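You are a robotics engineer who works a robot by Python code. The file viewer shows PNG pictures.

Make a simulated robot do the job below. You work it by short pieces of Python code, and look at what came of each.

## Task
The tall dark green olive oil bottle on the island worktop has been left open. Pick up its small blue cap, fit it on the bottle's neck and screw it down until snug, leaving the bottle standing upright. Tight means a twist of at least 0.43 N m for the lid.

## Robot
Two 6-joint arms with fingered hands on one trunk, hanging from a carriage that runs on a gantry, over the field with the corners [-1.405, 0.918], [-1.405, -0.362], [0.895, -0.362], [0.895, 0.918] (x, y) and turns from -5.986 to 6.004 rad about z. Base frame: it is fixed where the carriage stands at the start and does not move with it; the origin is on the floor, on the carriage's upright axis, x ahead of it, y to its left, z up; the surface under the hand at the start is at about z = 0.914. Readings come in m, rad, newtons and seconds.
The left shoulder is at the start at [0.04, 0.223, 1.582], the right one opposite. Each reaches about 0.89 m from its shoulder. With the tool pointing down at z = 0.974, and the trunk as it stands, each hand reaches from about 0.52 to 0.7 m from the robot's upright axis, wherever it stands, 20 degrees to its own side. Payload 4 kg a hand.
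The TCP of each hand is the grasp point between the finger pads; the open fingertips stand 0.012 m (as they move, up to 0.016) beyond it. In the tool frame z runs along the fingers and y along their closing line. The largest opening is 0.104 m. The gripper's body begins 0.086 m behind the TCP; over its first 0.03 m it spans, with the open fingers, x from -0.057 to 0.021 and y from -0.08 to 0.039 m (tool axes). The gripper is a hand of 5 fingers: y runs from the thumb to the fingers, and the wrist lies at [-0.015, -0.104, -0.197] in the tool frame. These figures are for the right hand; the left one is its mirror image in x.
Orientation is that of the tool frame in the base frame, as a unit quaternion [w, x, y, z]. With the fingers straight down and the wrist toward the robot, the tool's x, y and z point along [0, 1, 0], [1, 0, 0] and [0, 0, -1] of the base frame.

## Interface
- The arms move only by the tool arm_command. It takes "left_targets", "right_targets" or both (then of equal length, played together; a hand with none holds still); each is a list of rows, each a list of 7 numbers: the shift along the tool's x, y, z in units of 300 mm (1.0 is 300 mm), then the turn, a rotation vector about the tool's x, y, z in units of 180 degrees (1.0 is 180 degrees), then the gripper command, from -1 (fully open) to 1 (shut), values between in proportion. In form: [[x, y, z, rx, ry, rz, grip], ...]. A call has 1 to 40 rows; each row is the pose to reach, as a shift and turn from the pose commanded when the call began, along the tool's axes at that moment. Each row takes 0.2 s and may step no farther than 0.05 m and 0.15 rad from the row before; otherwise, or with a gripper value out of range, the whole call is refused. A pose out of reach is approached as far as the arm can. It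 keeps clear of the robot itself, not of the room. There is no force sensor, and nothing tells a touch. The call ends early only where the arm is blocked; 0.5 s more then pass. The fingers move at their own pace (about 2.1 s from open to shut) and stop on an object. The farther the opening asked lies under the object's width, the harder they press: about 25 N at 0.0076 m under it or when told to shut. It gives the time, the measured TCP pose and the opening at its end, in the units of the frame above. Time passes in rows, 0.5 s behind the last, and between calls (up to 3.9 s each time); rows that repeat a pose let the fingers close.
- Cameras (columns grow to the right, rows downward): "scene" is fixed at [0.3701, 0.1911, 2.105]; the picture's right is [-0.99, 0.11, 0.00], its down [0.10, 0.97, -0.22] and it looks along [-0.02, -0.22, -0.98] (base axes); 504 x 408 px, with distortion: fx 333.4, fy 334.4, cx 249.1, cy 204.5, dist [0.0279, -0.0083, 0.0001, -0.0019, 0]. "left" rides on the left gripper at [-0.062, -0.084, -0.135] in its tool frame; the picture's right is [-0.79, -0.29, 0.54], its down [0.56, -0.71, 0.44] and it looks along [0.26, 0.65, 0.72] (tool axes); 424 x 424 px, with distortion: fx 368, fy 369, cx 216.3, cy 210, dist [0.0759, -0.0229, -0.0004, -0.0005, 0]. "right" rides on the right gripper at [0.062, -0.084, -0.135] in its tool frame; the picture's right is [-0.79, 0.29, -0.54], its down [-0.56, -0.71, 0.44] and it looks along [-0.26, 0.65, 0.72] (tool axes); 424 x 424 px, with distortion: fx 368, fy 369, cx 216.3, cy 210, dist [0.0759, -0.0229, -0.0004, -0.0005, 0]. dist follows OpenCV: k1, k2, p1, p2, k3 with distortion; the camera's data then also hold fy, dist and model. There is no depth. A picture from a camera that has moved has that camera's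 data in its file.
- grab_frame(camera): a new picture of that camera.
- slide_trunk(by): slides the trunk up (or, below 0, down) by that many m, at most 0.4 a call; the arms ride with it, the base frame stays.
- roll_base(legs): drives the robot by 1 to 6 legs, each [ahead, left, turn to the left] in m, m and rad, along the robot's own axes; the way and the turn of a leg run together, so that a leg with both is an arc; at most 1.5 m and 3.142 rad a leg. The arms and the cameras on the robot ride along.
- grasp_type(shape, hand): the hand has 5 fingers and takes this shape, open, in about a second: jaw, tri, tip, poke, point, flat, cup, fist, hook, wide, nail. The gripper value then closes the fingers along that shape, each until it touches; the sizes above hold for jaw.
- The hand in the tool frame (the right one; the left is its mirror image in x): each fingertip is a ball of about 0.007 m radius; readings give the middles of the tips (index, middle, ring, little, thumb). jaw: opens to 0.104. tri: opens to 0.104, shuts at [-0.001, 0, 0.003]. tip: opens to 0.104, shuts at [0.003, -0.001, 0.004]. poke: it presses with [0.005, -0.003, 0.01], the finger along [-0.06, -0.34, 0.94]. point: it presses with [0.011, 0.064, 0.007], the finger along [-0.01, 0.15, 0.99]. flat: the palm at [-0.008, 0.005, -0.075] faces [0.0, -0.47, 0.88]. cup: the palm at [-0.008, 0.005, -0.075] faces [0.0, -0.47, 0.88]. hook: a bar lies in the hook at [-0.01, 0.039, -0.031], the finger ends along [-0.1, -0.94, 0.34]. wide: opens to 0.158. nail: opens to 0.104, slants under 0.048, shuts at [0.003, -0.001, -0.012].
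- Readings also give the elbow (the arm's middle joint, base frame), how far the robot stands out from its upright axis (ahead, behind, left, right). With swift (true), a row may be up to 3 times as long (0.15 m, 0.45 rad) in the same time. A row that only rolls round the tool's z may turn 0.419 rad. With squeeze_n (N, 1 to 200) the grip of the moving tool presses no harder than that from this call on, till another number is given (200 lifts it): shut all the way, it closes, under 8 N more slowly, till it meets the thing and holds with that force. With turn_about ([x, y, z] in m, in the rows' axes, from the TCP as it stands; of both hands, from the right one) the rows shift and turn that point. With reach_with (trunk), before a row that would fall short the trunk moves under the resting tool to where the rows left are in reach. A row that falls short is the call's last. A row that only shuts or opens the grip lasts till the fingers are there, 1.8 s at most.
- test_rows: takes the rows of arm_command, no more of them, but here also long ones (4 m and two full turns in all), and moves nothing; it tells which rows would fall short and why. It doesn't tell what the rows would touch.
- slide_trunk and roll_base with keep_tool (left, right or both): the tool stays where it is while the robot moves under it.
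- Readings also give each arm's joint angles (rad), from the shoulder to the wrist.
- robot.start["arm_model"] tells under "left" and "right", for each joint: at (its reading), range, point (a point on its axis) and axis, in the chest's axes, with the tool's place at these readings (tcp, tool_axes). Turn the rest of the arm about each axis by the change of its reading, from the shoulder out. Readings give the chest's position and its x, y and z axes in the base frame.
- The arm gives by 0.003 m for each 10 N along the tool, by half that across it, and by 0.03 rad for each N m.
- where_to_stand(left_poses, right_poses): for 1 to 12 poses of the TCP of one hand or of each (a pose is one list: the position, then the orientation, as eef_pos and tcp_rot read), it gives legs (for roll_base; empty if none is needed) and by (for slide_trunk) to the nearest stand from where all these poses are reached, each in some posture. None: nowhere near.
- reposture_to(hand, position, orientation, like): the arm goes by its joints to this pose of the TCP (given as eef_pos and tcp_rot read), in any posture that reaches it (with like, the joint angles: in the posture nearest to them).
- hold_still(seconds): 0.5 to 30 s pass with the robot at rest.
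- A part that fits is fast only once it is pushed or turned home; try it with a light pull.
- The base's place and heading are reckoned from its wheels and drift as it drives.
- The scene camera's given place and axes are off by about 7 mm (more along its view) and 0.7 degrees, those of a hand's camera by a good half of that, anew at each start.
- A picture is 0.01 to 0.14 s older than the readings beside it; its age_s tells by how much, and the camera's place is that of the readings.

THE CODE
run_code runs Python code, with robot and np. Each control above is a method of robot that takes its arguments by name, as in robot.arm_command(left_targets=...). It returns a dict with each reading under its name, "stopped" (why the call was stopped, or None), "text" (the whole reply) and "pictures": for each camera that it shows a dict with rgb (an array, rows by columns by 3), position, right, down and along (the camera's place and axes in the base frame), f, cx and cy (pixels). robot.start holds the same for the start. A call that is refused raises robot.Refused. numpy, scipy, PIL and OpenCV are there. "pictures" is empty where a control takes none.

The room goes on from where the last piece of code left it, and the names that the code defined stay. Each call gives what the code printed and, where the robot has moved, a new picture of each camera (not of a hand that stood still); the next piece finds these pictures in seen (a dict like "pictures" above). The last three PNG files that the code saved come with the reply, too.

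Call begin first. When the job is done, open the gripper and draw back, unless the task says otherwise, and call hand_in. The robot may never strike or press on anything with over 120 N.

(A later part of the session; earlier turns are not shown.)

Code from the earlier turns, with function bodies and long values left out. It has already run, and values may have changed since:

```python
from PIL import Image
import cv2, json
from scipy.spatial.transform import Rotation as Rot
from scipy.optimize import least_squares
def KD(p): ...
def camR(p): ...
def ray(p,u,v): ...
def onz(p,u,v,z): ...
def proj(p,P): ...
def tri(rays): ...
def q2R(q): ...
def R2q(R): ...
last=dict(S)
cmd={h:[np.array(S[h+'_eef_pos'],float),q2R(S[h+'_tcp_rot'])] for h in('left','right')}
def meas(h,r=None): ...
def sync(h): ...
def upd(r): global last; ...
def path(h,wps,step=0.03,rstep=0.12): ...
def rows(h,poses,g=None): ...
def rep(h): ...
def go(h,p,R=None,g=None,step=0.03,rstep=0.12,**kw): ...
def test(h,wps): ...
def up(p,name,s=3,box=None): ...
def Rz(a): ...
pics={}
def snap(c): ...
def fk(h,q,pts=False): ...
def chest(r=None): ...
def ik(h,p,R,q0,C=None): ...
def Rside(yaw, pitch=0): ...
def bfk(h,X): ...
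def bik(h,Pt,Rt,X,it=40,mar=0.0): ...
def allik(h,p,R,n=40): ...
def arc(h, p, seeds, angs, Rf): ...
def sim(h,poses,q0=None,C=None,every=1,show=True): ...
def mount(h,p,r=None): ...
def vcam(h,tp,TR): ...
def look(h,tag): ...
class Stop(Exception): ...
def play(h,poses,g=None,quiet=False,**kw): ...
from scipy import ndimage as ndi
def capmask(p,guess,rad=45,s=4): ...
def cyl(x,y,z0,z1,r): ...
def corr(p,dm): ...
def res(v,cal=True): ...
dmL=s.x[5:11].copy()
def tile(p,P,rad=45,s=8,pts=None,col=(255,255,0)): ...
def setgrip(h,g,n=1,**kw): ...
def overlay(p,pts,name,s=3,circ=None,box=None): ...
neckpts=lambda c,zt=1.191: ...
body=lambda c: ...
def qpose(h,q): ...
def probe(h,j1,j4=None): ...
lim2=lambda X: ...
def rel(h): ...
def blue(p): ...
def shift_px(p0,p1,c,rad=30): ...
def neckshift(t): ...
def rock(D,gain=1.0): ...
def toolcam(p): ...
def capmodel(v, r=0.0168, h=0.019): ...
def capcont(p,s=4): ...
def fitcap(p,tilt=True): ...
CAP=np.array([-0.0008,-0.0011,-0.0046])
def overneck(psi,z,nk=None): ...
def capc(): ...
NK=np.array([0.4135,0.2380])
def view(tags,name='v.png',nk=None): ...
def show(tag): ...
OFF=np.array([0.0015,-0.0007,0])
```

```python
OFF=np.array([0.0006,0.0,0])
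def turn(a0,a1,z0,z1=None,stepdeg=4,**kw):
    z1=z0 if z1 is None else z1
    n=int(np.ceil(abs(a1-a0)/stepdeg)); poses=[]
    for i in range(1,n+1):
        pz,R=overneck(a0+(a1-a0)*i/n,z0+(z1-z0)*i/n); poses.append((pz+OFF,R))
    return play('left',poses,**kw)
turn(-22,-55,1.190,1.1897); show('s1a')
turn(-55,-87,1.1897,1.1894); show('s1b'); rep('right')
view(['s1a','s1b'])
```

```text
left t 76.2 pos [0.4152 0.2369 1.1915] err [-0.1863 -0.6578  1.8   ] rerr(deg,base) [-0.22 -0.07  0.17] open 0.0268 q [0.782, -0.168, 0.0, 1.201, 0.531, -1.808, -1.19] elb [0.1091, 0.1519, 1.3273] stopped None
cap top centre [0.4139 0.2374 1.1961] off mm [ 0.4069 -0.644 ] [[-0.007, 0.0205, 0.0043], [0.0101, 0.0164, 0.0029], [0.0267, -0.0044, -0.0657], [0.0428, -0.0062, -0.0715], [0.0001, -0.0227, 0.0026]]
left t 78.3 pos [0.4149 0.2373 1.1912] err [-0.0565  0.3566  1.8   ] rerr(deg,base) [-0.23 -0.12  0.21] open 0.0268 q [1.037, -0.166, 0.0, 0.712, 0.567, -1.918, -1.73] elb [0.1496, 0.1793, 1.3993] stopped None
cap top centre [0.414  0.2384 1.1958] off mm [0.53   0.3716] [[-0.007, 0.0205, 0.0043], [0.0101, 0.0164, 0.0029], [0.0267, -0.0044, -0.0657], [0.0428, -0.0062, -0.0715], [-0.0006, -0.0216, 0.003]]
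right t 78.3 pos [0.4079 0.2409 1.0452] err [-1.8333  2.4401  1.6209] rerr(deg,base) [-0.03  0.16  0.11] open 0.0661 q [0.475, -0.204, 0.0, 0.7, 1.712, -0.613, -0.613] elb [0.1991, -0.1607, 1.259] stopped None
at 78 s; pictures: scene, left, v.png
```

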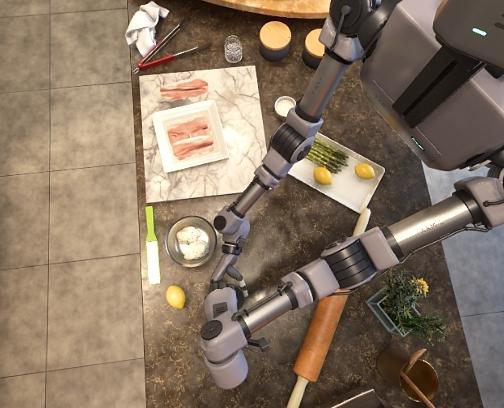

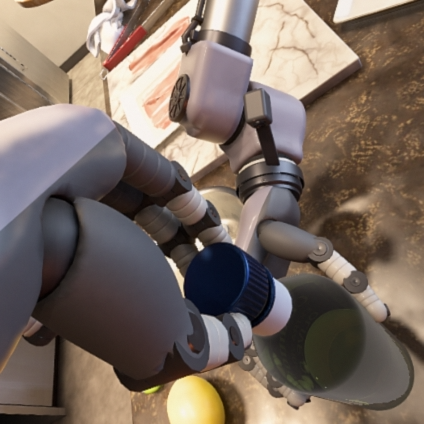

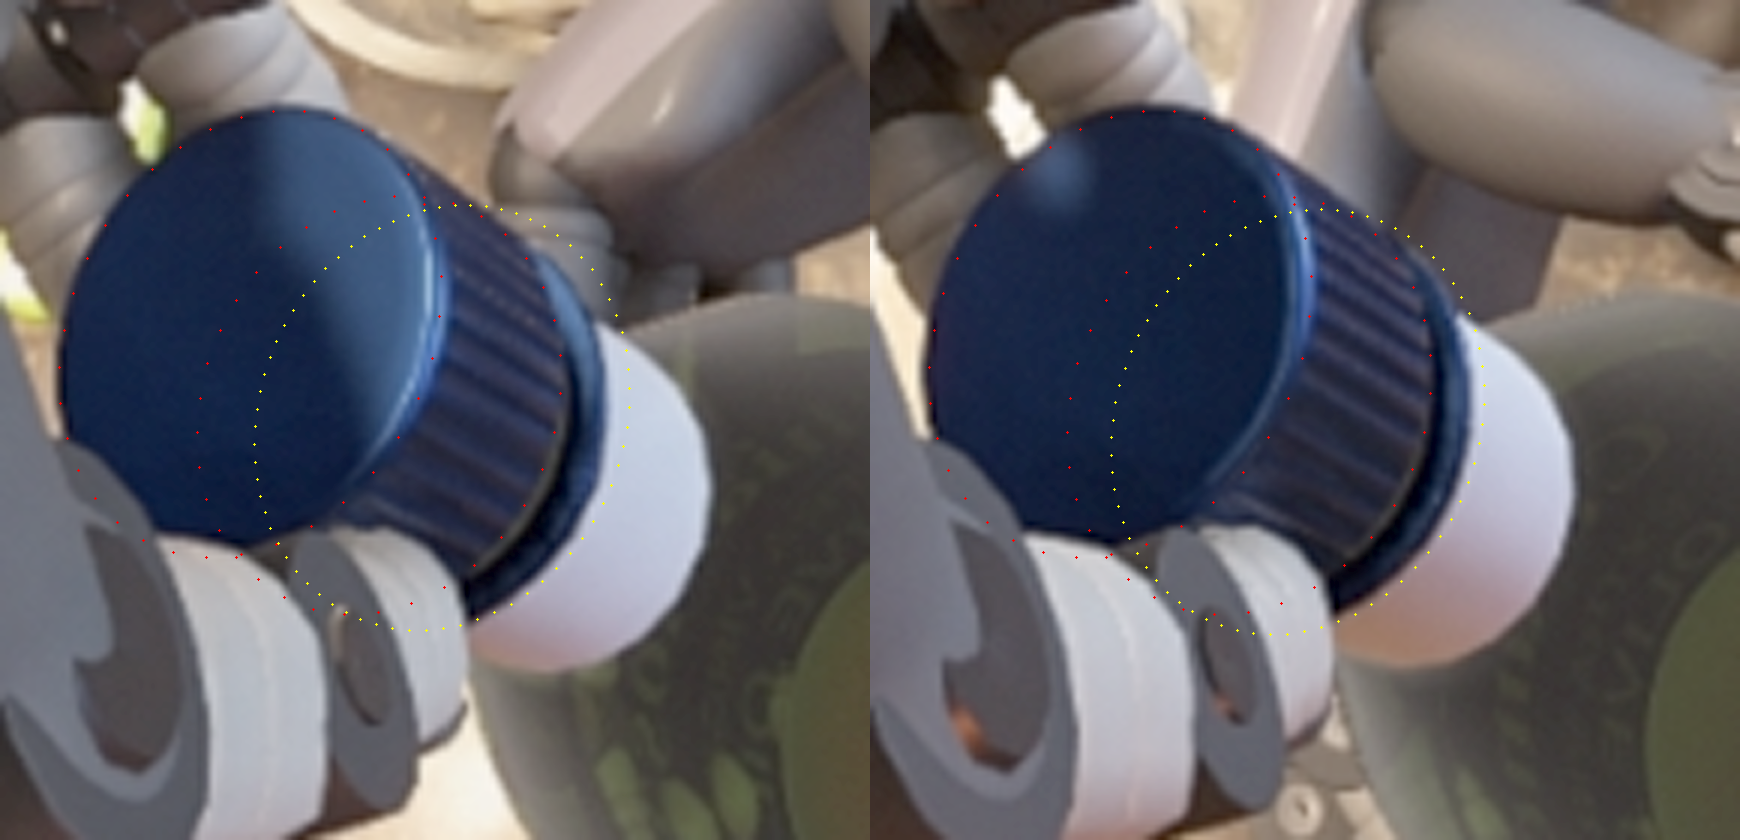

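```python
def release(psi,z):
    pz,R=overneck(psi,z); go('left',pz+OFF,R,quiet=True)
    setgrip('left',0.0,2)
release(-87,1.192); show('o1')
turn(-87,-22,1.192,stepdeg=7); show('o2')
view(['o1','o2'])
```

```text
left g 0.0 open 0.0524 [[-0.0089, 0.0332, 0.0045], [0.0096, 0.0325, 0.0044], [0.0252, -0.0069, -0.0547], [0.042, -0.0094, -0.0611], [0.0013, -0.0339, 0.003]]
cap top centre [0.4126 0.2372 1.1955] off mm [-0.8629 -0.8298] [[-0.0089, 0.0332, 0.0045], [0.0096, 0.0325, 0.0044], [0.0252, -0.0069, -0.0547], [0.042, -0.0094, -0.0611], [0.0013, -0.0339, 0.003]]
left t 83.4 pos [0.4147 0.239  1.1923] err [-0.7196  0.6703  0.3   ] rerr(deg,base) [-0.16 -0.38 -0.02] open 0.0524 q [0.607, -0.246, 0.0, 1.471, 0.255, -1.621, -0.735] elb [0.0811, 0.1119, 1.2886] stopped None
cap top centre [0.4133 0.2387 1.1969] off mm [-0.1503  0.6833] [[-0.0089, 0.0332, 0.0045], [0.0096, 0.0325, 0.0044], [0.0252, -0.0069, -0.0547], [0.042, -0.0094, -0.0611], [0.0013, -0.0339, 0.003]]
at 83 s; pictures: scene, left, v.png
```

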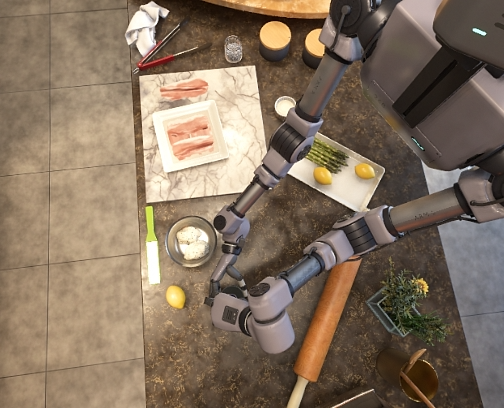

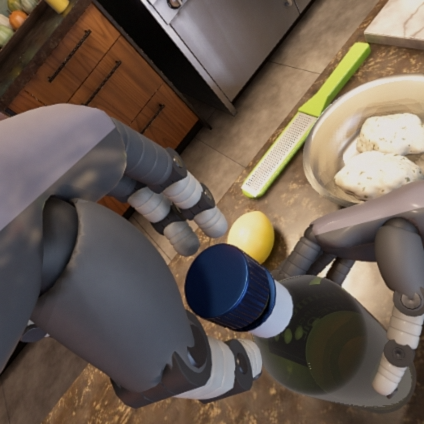

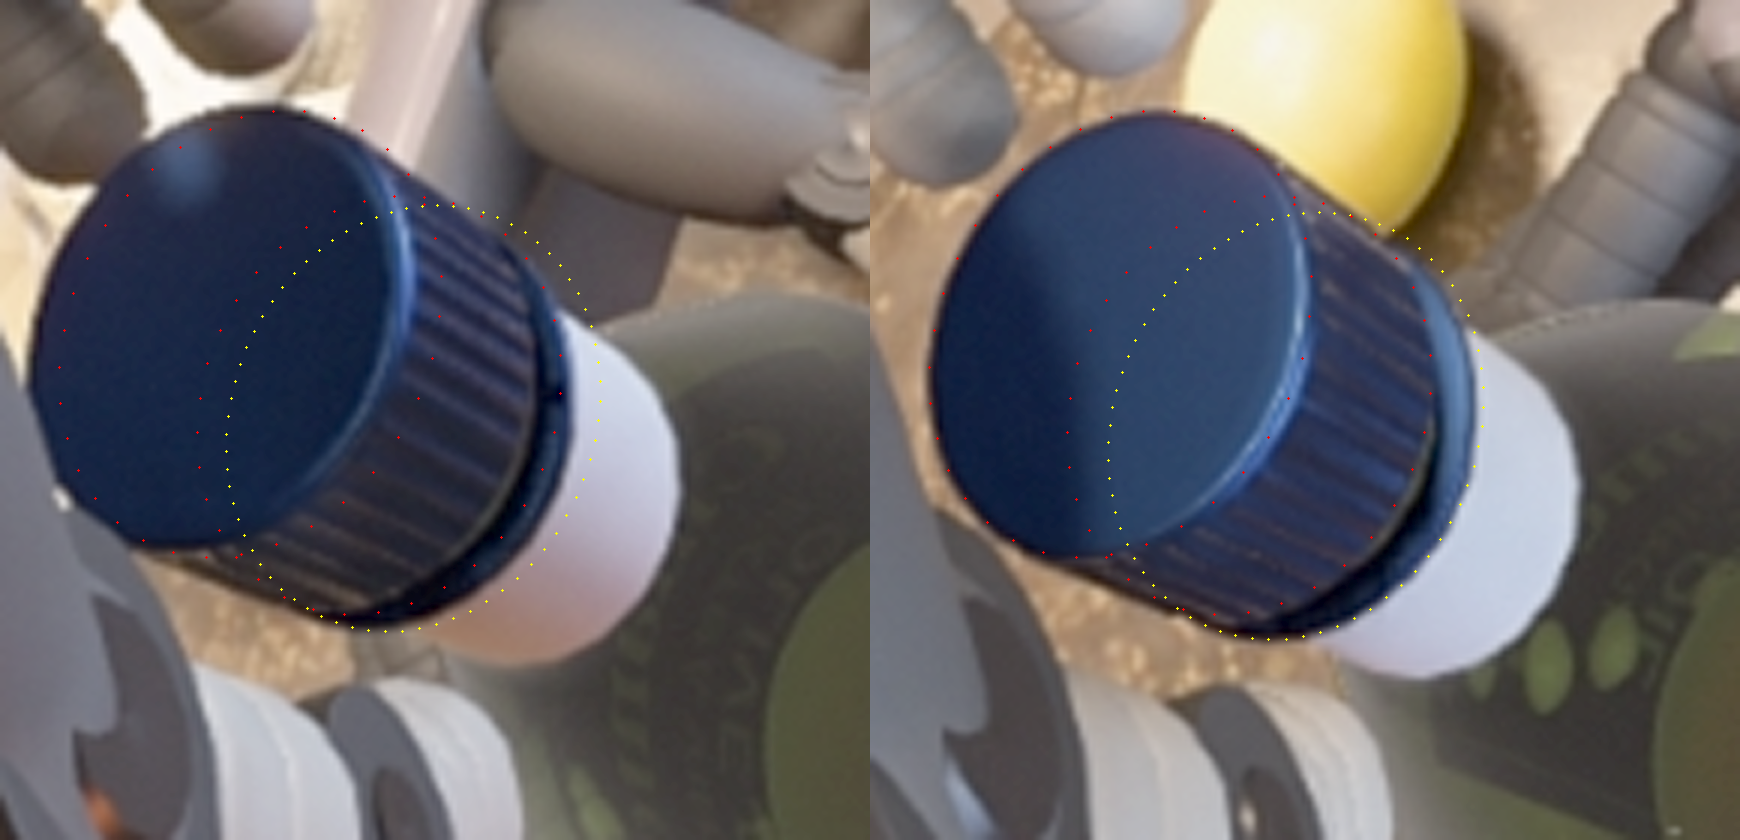

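```python
def off(psi): 
    s=(-22-psi)/65; return np.array([0.0006+0.0012*s,0.0003*s,0])
def pose(psi,z):
    pz,R=overneck(psi,z); return pz+off(psi),R
def turn(a0,a1,z0,z1=None,stepdeg=4,**kw):
    z1=z0 if z1 is None else z1
    n=max(1,int(np.ceil(abs(a1-a0)/stepdeg)))
    return play('left',[pose(a0+(a1-a0)*i/n,z0+(z1-z0)*i/n) for i in range(1,n+1)],**kw)
def release(psi,z):
    play('left',[pose(psi,z)],quiet=True); setgrip('left',0.0,2)
def lag():
    o=[]
    for h in('left','right'):
        p,R=meas(h); o.append((np.degrees(Rot.from_matrix(R@cmd[h][1].T).as_rotvec()).round(2),((p-cmd[h][0])*1000).round(1)))
    print('  t',last['time'],'L',*o[0],'z %.4f'%meas('left')[0][2],'open',last['left_opening'],'| R',*o[1],last['right_opening'])
def stroke(n,z,angs=(-44,-66,-87)):
    play('left',[pose(-22,z)],quiet=True)
    setgrip('left',1.0,3,squeeze_n=200); lag(); look('left',f'k{n}a'); look('right',f'rk{n}a')
    a=-22
    for b in angs:
        turn(a,b,z-0.0008,quiet=True); a=b; print(b,end=''); lag(); look('left',f'k{n}_{-b}')
    look('right',f'rk{n}b')
stroke(2,1.1905)
view(['k2a','k2_44','k2_87'])
```

```text
left g 1.0 open 0.0265 [[-0.0064, 0.0202, 0.0041], [0.0098, 0.0154, 0.0027], [0.0265, -0.0068, -0.06], [0.0416, -0.0104, -0.0663], [-0.0002, -0.0228, 0.0029]]
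  t 86.0 L [-0.13 -0.22 -0.17] [-0.9  1.4  0. ] z 1.1905 open 0.0265 | R [0.03 0.11 0.18] [-1.   1.1  1.3] 0.0657
-44  t 87.8 L [-0.21 -0.09 -0.1 ] [-1.4  0.3 -1.1] z 1.1886 open 0.0233 | R [0.11 0.06 0.12] [-1.2  1.1  1.4] 0.0658
-66  t 89.5 L [-0.42 -0.21  0.01] [ 0.7  1.8 -0.7] z 1.1890 open 0.0254 | R [-0.03  0.16  0.11] [-1.1  1.3  1.3] 0.0658
-87  t 91.2 L [-0.22 -0.24  0.21] [-0.7  0.7 -1. ] z 1.1887 open 0.0245 | R [0.11 0.06 0.12] [-1.1  1.6  1.4] 0.0662
at 91 s; pictures: scene, left, v.png
```

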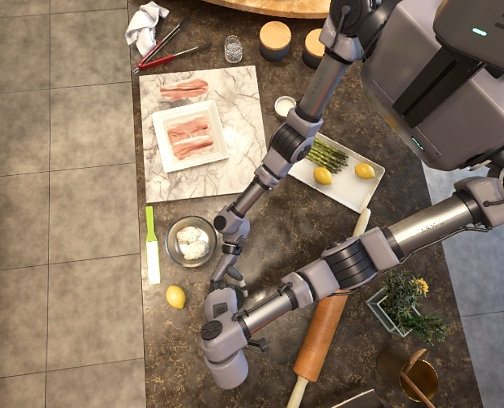

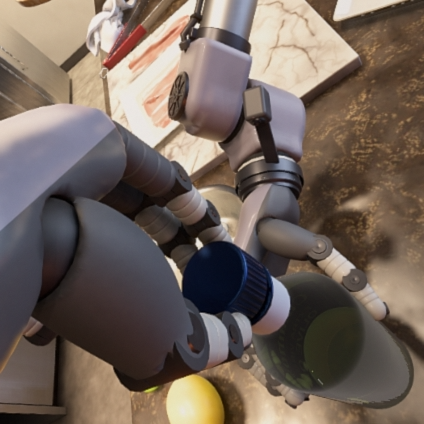

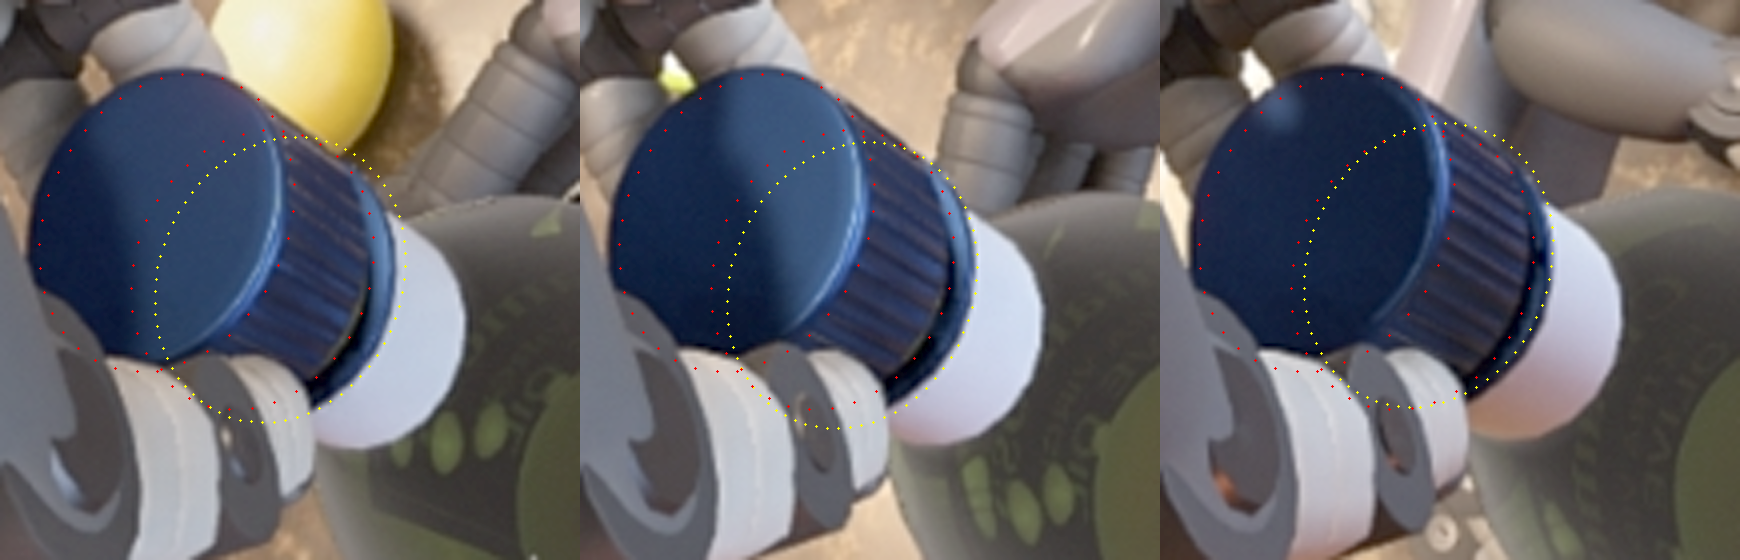

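```python
def back(z0,z1,tag):
    release(-87,z0); turn(-87,-22,z0,z1,stepdeg=7,quiet=True); lag(); look('left',tag)
back(1.1905,1.1905,'o3')
stroke(3,1.1905)
view(['o3','k3a','k3_87'])
```

```text
left g 0.0 open 0.0526 [[-0.0091, 0.0327, 0.0042], [0.0093, 0.0344, 0.004], [0.0267, -0.0078, -0.0553], [0.0421, -0.0088, -0.0617], [0.0003, -0.0344, 0.0023]]
  t 96.3 L [0.   0.   0.24] [-0.9 -0.4  0.4] z 1.1909 open 0.0526 | R [-0.03  0.16  0.11] [-0.4  1.9  1. ] 0.0663
left g 1.0 open 0.0277 [[-0.0063, 0.0211, 0.0025], [0.0104, 0.0169, 0.0036], [0.0251, -0.0073, -0.0608], [0.0416, -0.0091, -0.0656], [0.0013, -0.0231, 0.0023]]
  t 99.1 L [-0.09 -0.06  0.24] [-1.  -0.6 -0.1] z 1.1904 open 0.0277 | R [0.03 0.11 0.18] [-0.5  1.7  1. ] 0.0662
-44  t 100.8 L [ 0.03 -0.36  0.16] [-0.5  0.1 -0.1] z 1.1896 open 0.0258 | R [-0.01  0.05  0.23] [-0.6  2.   0.9] 0.0652
-66  t 102.5 L [-0.29 -0.3   0.24] [-1.5 -1.   0.1] z 1.1898 open 0.0257 | R [0.11 0.06 0.12] [-0.7  2.1  0.9] 0.0656
-87  t 104.2 L [-0.34 -0.12  0.21] [ 0.1 -0.  -1. ] z 1.1887 open 0.0254 | R [-0.03  0.16  0.11] [-0.4  2.2  1. ] 0.0657
at 104 s; pictures: scene, v.png
```

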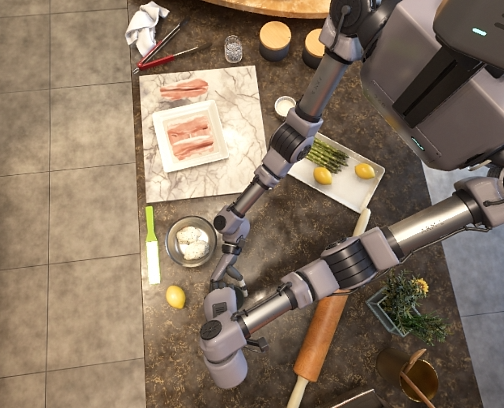

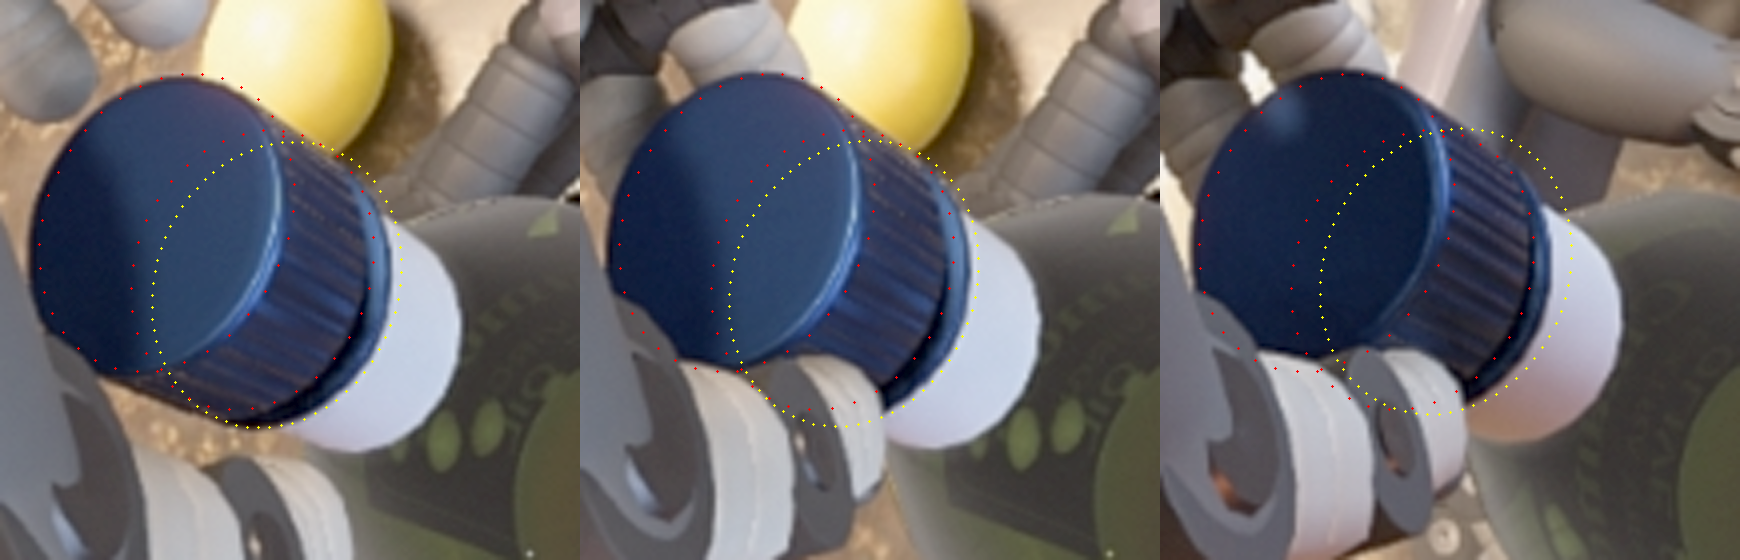

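```python
back(1.190,1.190,'o4')
stroke(4,1.190)
view(['o4','k4_66','k4_87'])
```

```text
left g 0.0 open 0.0527 [[-0.0089, 0.0333, 0.0038], [0.0106, 0.034, 0.0044], [0.0252, -0.0071, -0.0543], [0.0425, -0.0102, -0.0614], [0.0005, -0.0347, 0.003]]
  t 109.3 L [ 0.29 -0.22  0.08] [-1.8  0.1 -2.2] z 1.1878 open 0.0527 | R [0.11 0.06 0.12] [-0.6  1.8  0.9] 0.0657
left g 1.0 open 0.0262 [[-0.0063, 0.0215, 0.0047], [0.0103, 0.017, 0.0034], [0.0263, -0.0068, -0.0595], [0.0421, -0.0103, -0.0668], [0.0, -0.0225, 0.0031]]
  t 111.9 L [ 0.03 -0.25 -0.02] [-1.8  0.1 -2.5] z 1.1875 open 0.0262 | R [0.11 0.06 0.12] [-0.6  1.8  0.9] 0.066
-44  t 114.4 L [-0.17 -0.2   0.16] [ 0.2 -0.3 -0.5] z 1.1887 open 0.0251 | R [0.11 0.06 0.12] [-0.4  1.6  0.9] 0.0659
-66  t 116.1 L [-0.18 -0.27  0.01] [-0.4  0.6 -0.4] z 1.1888 open 0.0245 | R [0.11 0.06 0.12] [-1.1  2.2  0.6] 0.0659
-87  t 117.8 L [-0.34 -0.01  0.32] [ 0.  -0.3  0.4] z 1.1896 open 0.022 | R [ 0.13 -0.06  0.02] [-1.6  2.   0.6] 0.0644
at 118 s; pictures: scene, left, v.png
```

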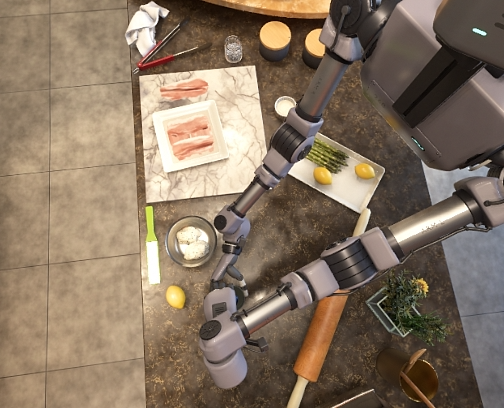

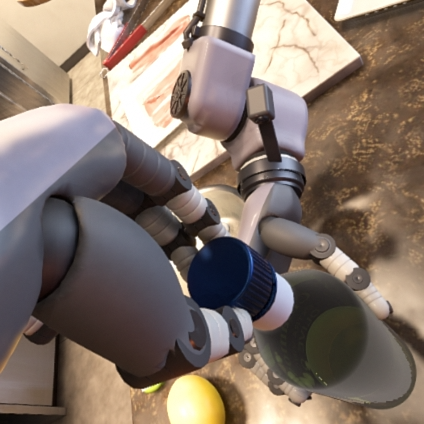

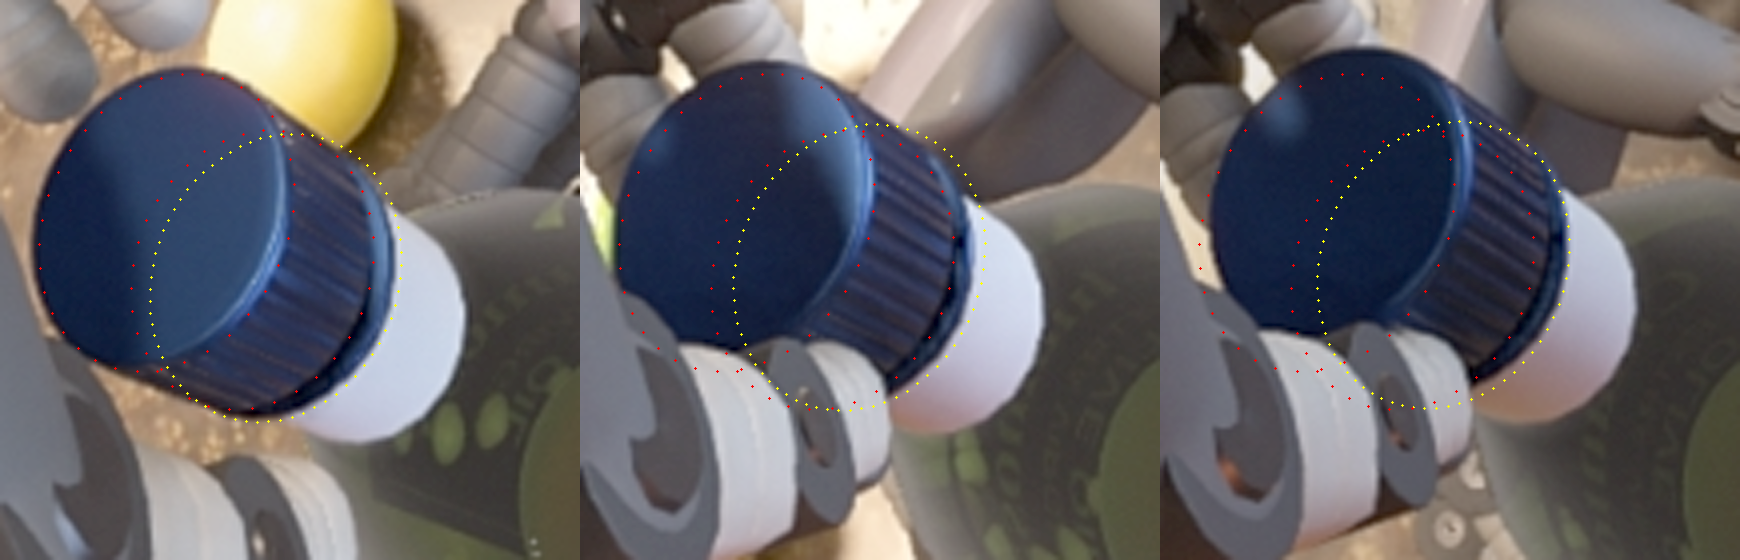

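```python
print(last['left_fingertips'],last['right_fingertips'])
def rview(tags,name='r.png',box=(130,140,424,424),s=2):
    out=[]
    for t in tags:
        im=cv2.resize(np.ascontiguousarray(pics[t]['rgb'][box[1]:box[3],box[0]:box[2]]),None,fx=s,fy=s,interpolation=cv2.INTER_CUBIC)
        out.append((255*(im/255.)**0.6).astype(np.uint8))
    Image.fromarray(np.hstack(out)).save(name)
rview(['rk2a','rk4a','rk4b'])
view(['k3_87','k4_87'])
```

```text
[[-0.0067, 0.0229, 0.0038], [0.0101, 0.0145, 0.0036], [0.0271, -0.0043, -0.0654], [0.0432, -0.0068, -0.0691], [-0.001, -0.0201, 0.002]] [[0.0097, 0.0417, 0.0065], [-0.0096, 0.0423, 0.0045], [-0.0301, 0.041, 0.0004], [-0.0509, 0.0386, -0.0117], [0.0005, -0.038, 0.0041]]
at 118 s; pictures: r.png, v.png
```

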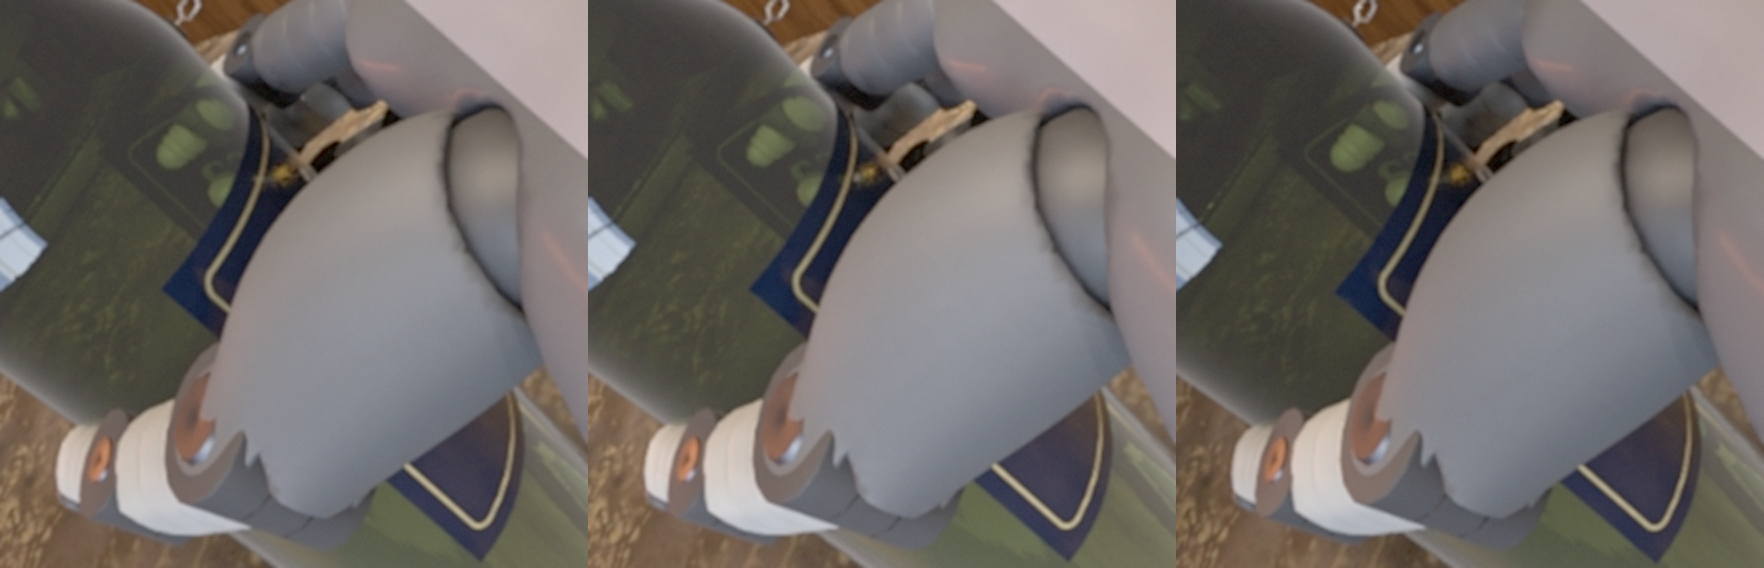

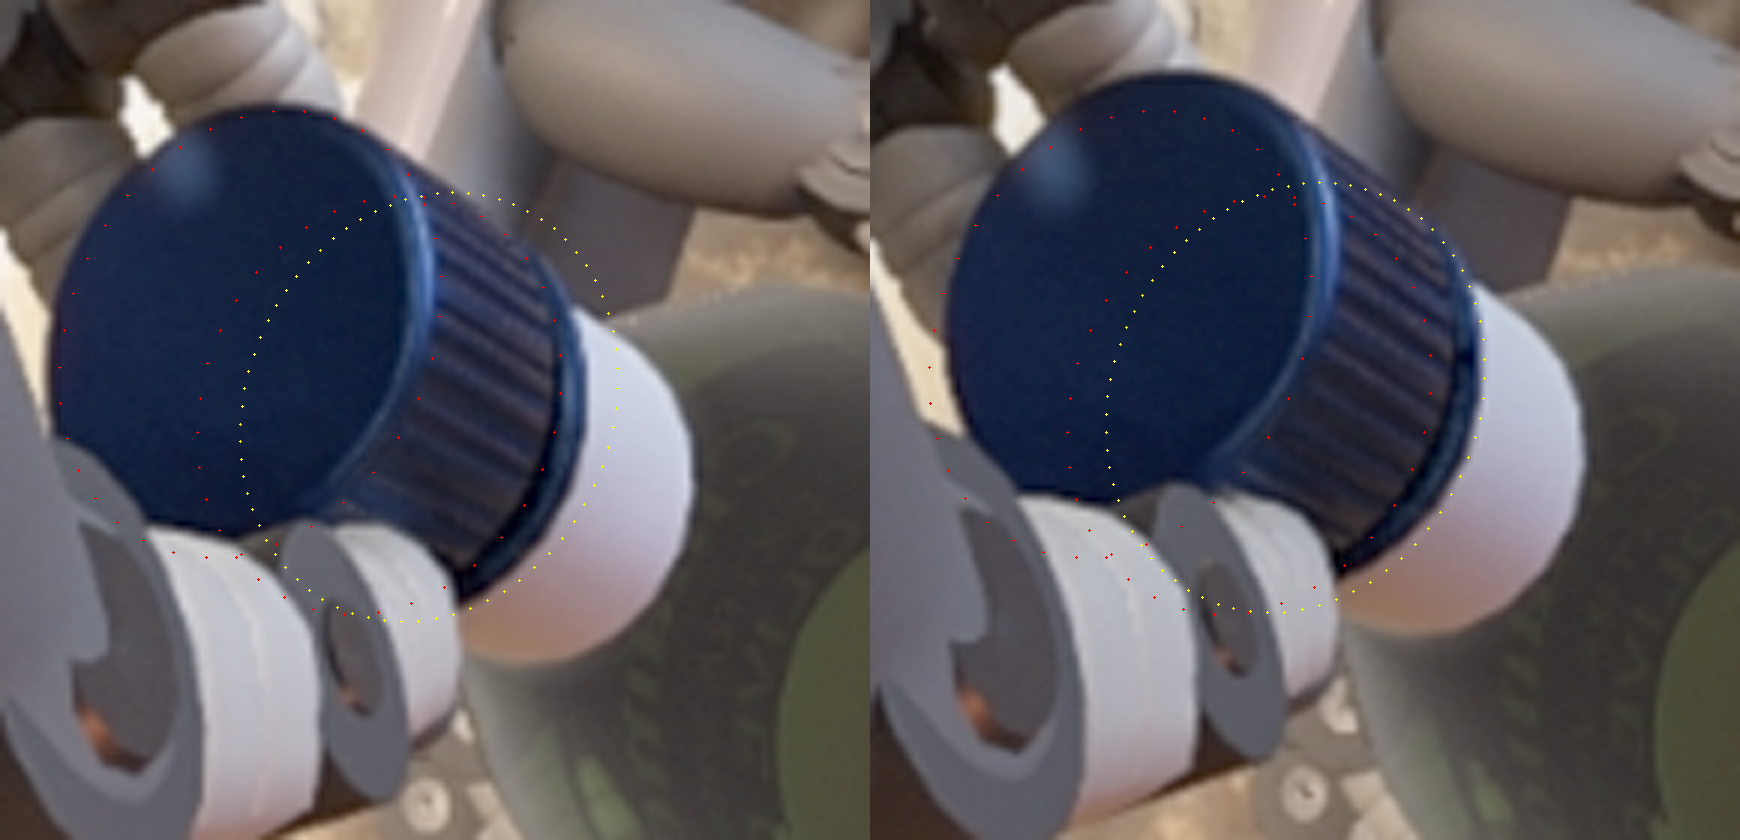

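```python
def bgrot(t0,t1):
    a=cv2.cvtColor(pics[t0]['rgb'],cv2.COLOR_RGB2GRAY); b=cv2.cvtColor(pics[t1]['rgb'],cv2.COLOR_RGB2GRAY)
    m=np.zeros_like(a); cv2.fillPoly(m,[np.array([[70,5],[418,5],[418,88],[330,90],[230,135],[130,100],[70,70]])],255)
    nrm=lambda g:np.clip((g-cv2.GaussianBlur(g.astype(np.float32),(0,0),8))*5+128,0,255).astype(np.uint8)
    a,b=nrm(a),nrm(b)
    P=cv2.goodFeaturesToTrack(a,80,0.03,8,mask=m); Q,st,_=cv2.calcOpticalFlowPyrLK(a,b,P,None,winSize=(21,21))
    P,Q=P[st[:,0]==1,0],Q[st[:,0]==1,0]; d=Q-P; ok=np.linalg.norm(d-np.median(d,0),axis=1)<1.5
    A=np.array([ray(pics[t0],*map(float,x))[1] for x in P[ok]]);B=np.array([ray(pics[t0],*map(float,x))[1] for x in Q[ok]])
    return np.degrees(Rot.align_vectors(A,B)[0].as_rotvec()).round(2)
def labelshift(t0,t1):
    A=cv2.resize(pics[t0]['rgb'][268:298,205:243],None,fx=5,fy=5,interpolation=cv2.INTER_CUBIC); B=cv2.resize(pics[t1]['rgb'][238:328,175:273],None,fx=5,fy=5,interpolation=cv2.INTER_CUBIC)
    _,mx,_,loc=cv2.minMaxLoc(cv2.matchTemplate(B,A,cv2.TM_CCOEFF_NORMED)); return np.array(loc)/5-30,round(mx,2)
for a,b in(('rk2a','rk2b'),('rk3a','rk3b'),('rk4a','rk4b')): print(a,b,bgrot(a,b),labelshift(a,b))
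back(1.190,1.190,'o5'); look('right','ro5'); print(bgrot('rk4a','ro5'),labelshift('rk4a','ro5'))
setgrip('left',1.0,3,squeeze_n=200); lag(); look('left','k5a'); look('right','rk5a')
def creep(n,a,angs,z):
    for b in angs:
        turn(a,b,z,stepdeg=3,quiet=True); a=b; print(b,end=''); lag(); look('left',f'k{n}_{-b}'); look('right',f'rk{n}_{-b}')
        print('     right give',bgrot(f'rk{n}a',f'rk{n}_{-b}'),'label',labelshift(f'rk{n}a',f'rk{n}_{-b}'),np.array(last['left_fingertips'])[[0,1,4]].round(4).tolist())
creep(5,-22,(-30,-38),1.1892)
view(['k5a','k5_30','k5_38'])
```

```text
rk2a rk2b [ 0.04 -0.   -0.08] (array([-1.4, -0.2]), 0.99)
rk3a rk3b [-0.02  0.01 -0.09] (array([-1. , -0.6]), 0.99)
rk4a rk4b [ 0.07 -0.12 -0.09] (array([-1. ,  1.2]), 0.99)
left g 0.0 open 0.0525 [[-0.0092, 0.033, 0.0041], [0.0101, 0.0329, 0.0048], [0.0271, -0.0073, -0.0555], [0.0425, -0.0096, -0.0619], [0.0004, -0.0349, 0.0031]]
  t 123.6 L [-0.13 -0.22  0.08] [-0.7 -0.3 -0.5] z 1.1895 open 0.0525 | R [ 0.06 -0.01  0.08] [-0.8  1.9  0.6] 0.0656
[-0.01  0.01 -0.03] (array([-0.4, -0.2]), 1.0)
left g 1.0 open 0.0286 [[-0.0063, 0.0212, 0.0037], [0.0105, 0.0184, 0.003], [0.0257, -0.0073, -0.0609], [0.0424, -0.0101, -0.066], [0.0008, -0.0217, 0.0021]]
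  t 125.7 L [-0.13 -0.22  0.08] [-0.8 -0.1 -0.6] z 1.1894 open 0.0286 | R [ 0.12 -0.04  0.24] [-0.6  1.9  0.6] 0.0646
-30  t 126.8 L [ 0.07 -0.35  0.51] [-0.7  0.5 -0.3] z 1.1889 open 0.025 | R [ 0.13 -0.06  0.02] [-0.8  2.   0.5] 0.0651
     right give [ 0.04 -0.02 -0.19] label (array([-0.4,  1. ]), 0.99) [[-0.0063, 0.0212, 0.0037], [0.0098, 0.0168, 0.003], [-0.0004, -0.0221, 0.0033]]
-38  t 127.9 L [-0.26 -0.25  0.21] [-0.5  0.2 -1. ] z 1.1882 open 0.024 | R [ 0.09 -0.14 -0.16] [-1.1  3.4  2.6] 0.0643
     right give [ 0.02 -0.19 -0.26] label (array([-0.2,  2.6]), 0.99) [[-0.0063, 0.0212, 0.0037], [0.0099, 0.0148, 0.0028], [0.0004, -0.0217, 0.0011]]
at 128 s; pictures: scene, left, v.png
```

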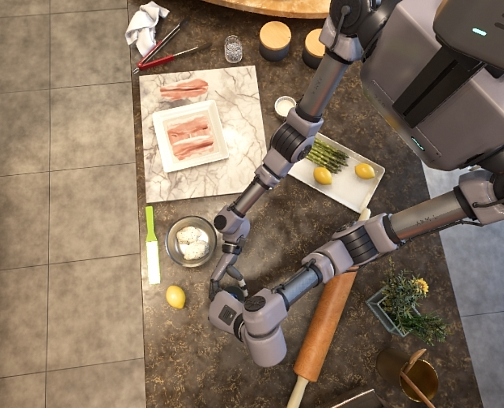

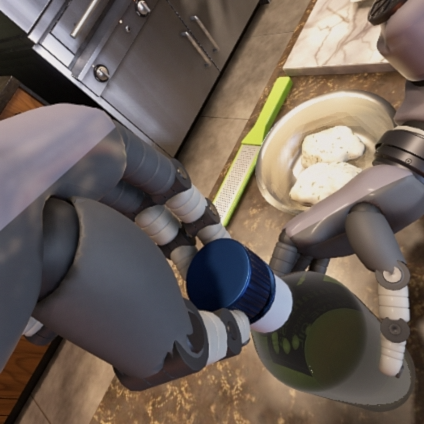

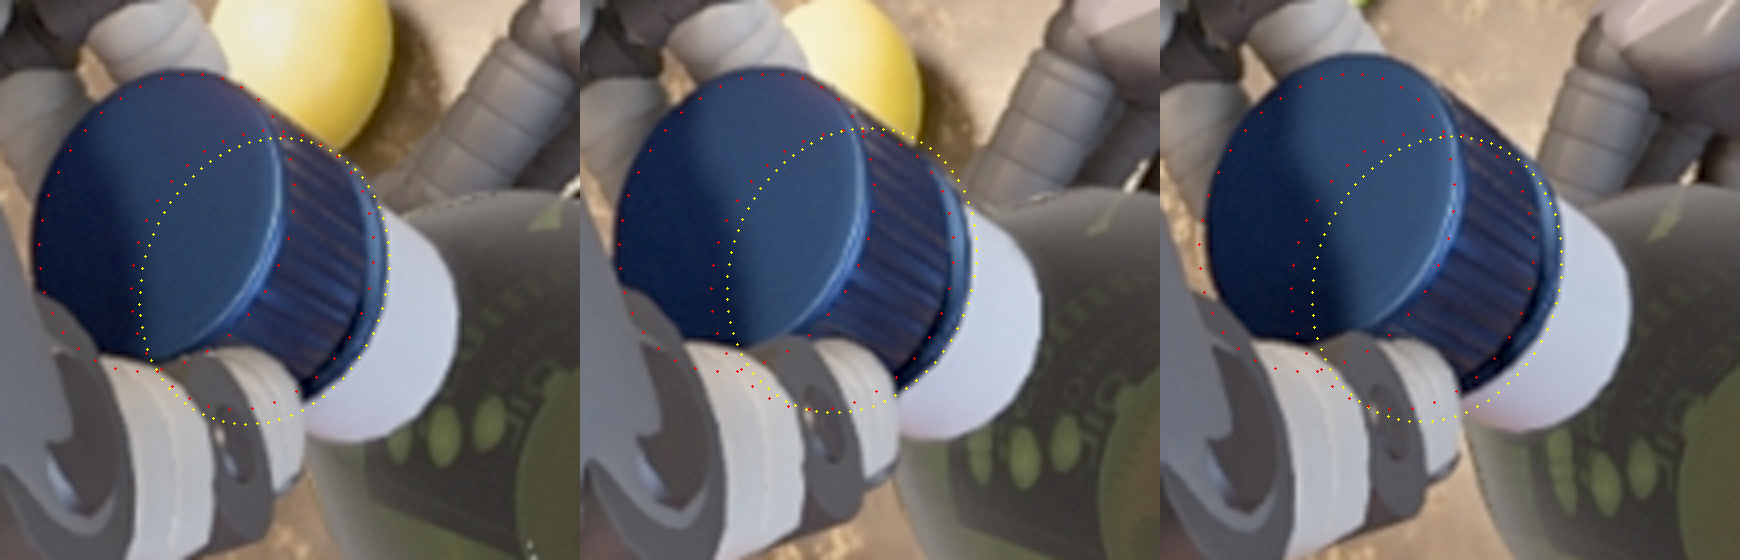

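```python
def edgefit(p,c0=None):
    # fit centre (x,y) of the cap's top in the tool frame from its far outline
    q=toolcam(p); im=ndi.gaussian_filter(p['rgb'][...,0].astype(float),0.6); v=np.array(CAP[:2] if c0 is None else c0,float)
    ph=np.radians(np.arange(5,150,5))
    for it in range(4):
        P=lambda v,r:np.c_[v[0]+r*np.cos(ph),v[1]+r*np.sin(ph),np.full(len(ph),CAP[2])]
        rs=np.arange(0.0128,0.0209,0.0001) if it<2 else np.arange(0.0153,0.0184,0.0001)
        prof=np.array([ndi.map_coordinates(im,proj(q,P(v,r))[:,::-1].T,order=1) for r in rs])
        g=np.gradient(np.log(prof+15),axis=0); rr=rs[g.argmax(0)]
        s=least_squares(lambda d:(rr-0.0168-d[0]*np.cos(ph)-d[1]*np.sin(ph))/0.0003,[0,0],loss='soft_l1',x_scale=0.001); v=v+s.x
    return v
PH=np.arange(-215,-105,0.25)
def unwrap(p):
    v=edgefit(p); q=toolcam(p); ph=np.radians(PH); zs=np.linspace(0.004,0.016,25)+CAP[2]
    out=[]
    for z in zs:
        uv=proj(q,np.c_[v[0]+0.0168*np.cos(ph),v[1]+0.0168*np.sin(ph),np.full(len(ph),z)])
        out.append(np.stack([ndi.map_coordinates(p['rgb'][...,k].astype(float),uv[:,::-1].T,order=3) for k in range(3)],1))
    return np.array(out),v
def ribs(tags,name='ribs.png'):
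    ims=[]
    for t in tags:
        U,v=unwrap(pics[t]); ims.append(np.clip(U*3,0,255).astype(np.uint8)); ims.append(np.full((2,len(PH),3),255,np.uint8))
        sel=(PH>-190)&(PH<-125); g=np.log(U[5:18,:,0].mean(0)+8); g=(g-ndi.gaussian_filter1d(g,30))[sel]*np.hanning(sel.sum())
        Ns=np.arange(20,60); F=np.array([(g*np.exp(-1j*n*np.radians(PH[sel]))).sum() for n in Ns])
        n=Ns[np.abs(F).argmax()]; k=list(Ns).index(NR); 
        psi=np.degrees(np.arctan2(*pics[t]['tcp'][1][[1,0],1]))
        print(t,'centre',(v*1000).round(1),'best N',n,'phase in hand %.1f'%((-np.degrees(np.angle(F[k]))/NR)%(360/NR)),'psi %.1f'%psi)
    Image.fromarray(cv2.resize(np.vstack(ims),None,fx=3,fy=3,interpolation=cv2.INTER_NEAREST)).save(name)
NR=36
ribs(['k3a','k3_44','k3_66','k3_87','k4a','k4_44','k4_66','k4_87','k5a','k5_30','k5_38'])
```

```text
k3a centre [0.6 0.1] best N 38 phase in hand 1.6 psi -21.8
k3_44 centre [-0.1  0.1] best N 38 phase in hand 9.2 psi -43.8
k3_66 centre [ 0.2 -0. ] best N 37 phase in hand 0.8 psi -65.8
k3_87 centre [-0.   0.1] best N 37 phase in hand 9.6 psi -86.8
k4a centre [-0.1  0.3] best N 40 phase in hand 2.1 psi -22.0
k4_44 centre [-0.5  0.3] best N 40 phase in hand 4.1 psi -43.8
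k4_66 centre [-0.8  0.8] best N 40 phase in hand 3.4 psi -66.0
k4_87 centre [-3.3  1. ] best N 39 phase in hand 7.9 psi -86.7
k5a centre [-0.1  0.1] best N 36 phase in hand 2.1 psi -21.9
k5_30 centre [-0.5  0.1] best N 38 phase in hand 5.2 psi -29.5
k5_38 centre [-2.5  0.7] best N 38 phase in hand 7.1 psi -37.8
at 128 s; pictures: ribs.png
```

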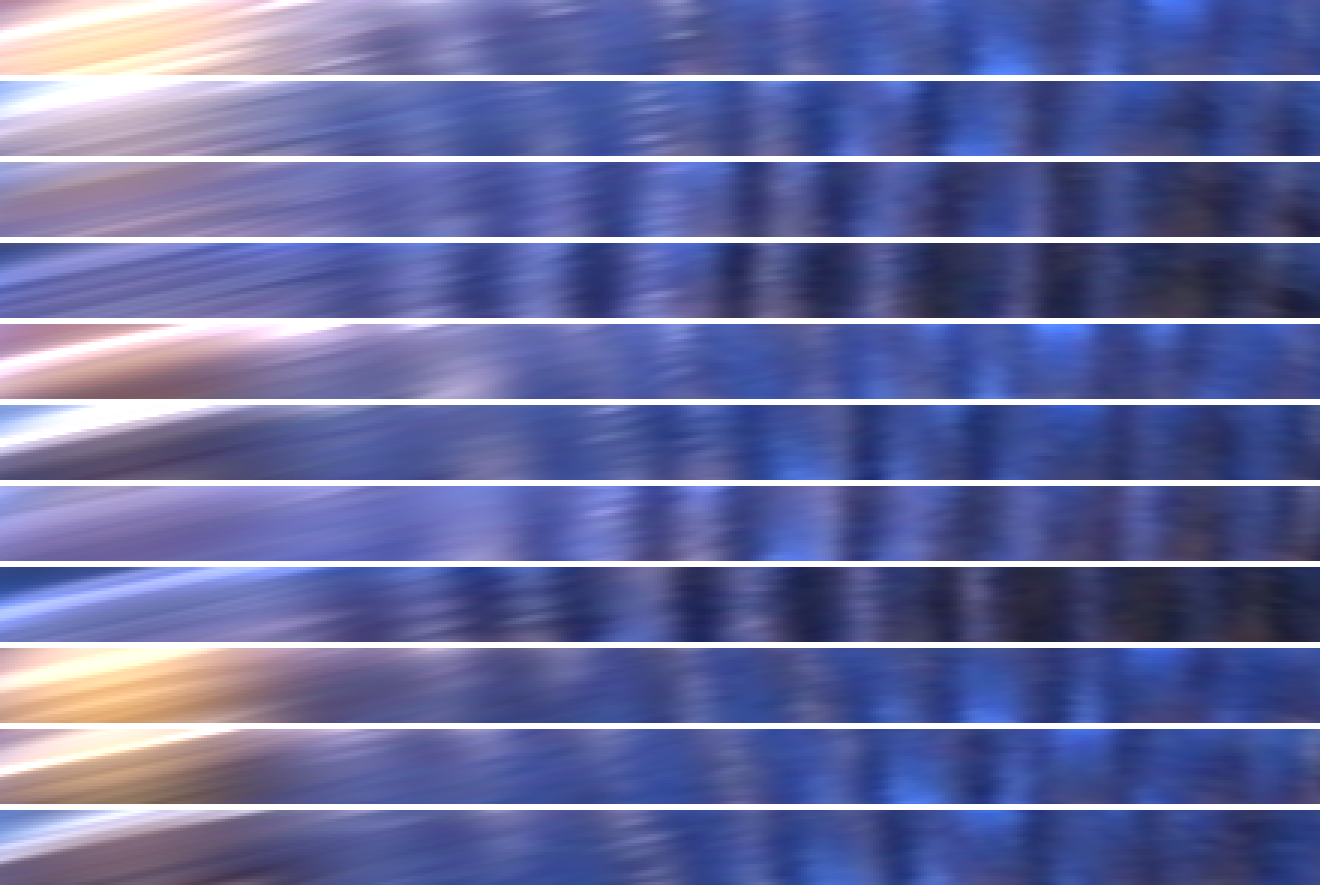

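```python
NR=38
creep(5,-38,(-41,-44,-47),1.1892)
ribs(['k5a','k5_30','k5_38','k5_41','k5_44','k5_47'])
view(['k5_41','k5_44','k5_47'])
```

```text
-41  t 128.6 L [-0.07 -0.41  0.54] [-0.4  0.  -1.3] z 1.1879 open 0.0239 | R [ 0.09 -0.14 -0.16] [-1.   3.6  2.5] 0.064
     right give [ 0.04 -0.15 -0.3 ] label (array([-0.2,  2.8]), 0.99) [[-0.0063, 0.0212, 0.0037], [0.0101, 0.0155, 0.0022], [0.0004, -0.0217, 0.0011]]
-44  t 129.3 L [-0.12 -0.3   0.41] [-0.4 -0.3  0. ] z 1.1892 open 0.0238 | R [ 0.15 -0.08 -0.34] [-1.1  3.4  2.6] 0.064
     right give [ 0.07 -0.23 -0.36] label (array([0. , 3.6]), 0.99) [[-0.0063, 0.0212, 0.0037], [0.0101, 0.0155, 0.0022], [0.0004, -0.0217, 0.0011]]
-47  t 130.0 L [-0.17 -0.19  0.43] [-0.4 -0.1  0.2] z 1.1894 open 0.0234 | R [ 0.12 -0.26 -0.26] [-1.3  3.5  2.6] 0.0653
     right give [ 0.09 -0.24 -0.39] label (array([-0.2,  3.6]), 0.99) [[-0.0063, 0.0212, 0.0037], [0.009, 0.0139, 0.0031], [0.0004, -0.0217, 0.0011]]
k5a centre [-0.1  0.1] best N 36 phase in hand 3.2 psi -21.9
k5_30 centre [-0.5  0.1] best N 38 phase in hand 6.1 psi -29.5
k5_38 centre [-2.5  0.7] best N 38 phase in hand 7.9 psi -37.8
k5_41 centre [-2.8  0.8] best N 38 phase in hand 4.4 psi -40.5
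k5_44 centre [-3.3  0.9] best N 38 phase in hand 3.4 psi -43.6
k5_47 centre [-3.5  0.8] best N 38 phase in hand 1.5 psi -46.6
at 130 s; pictures: scene, left, ribs.png, v.png
```

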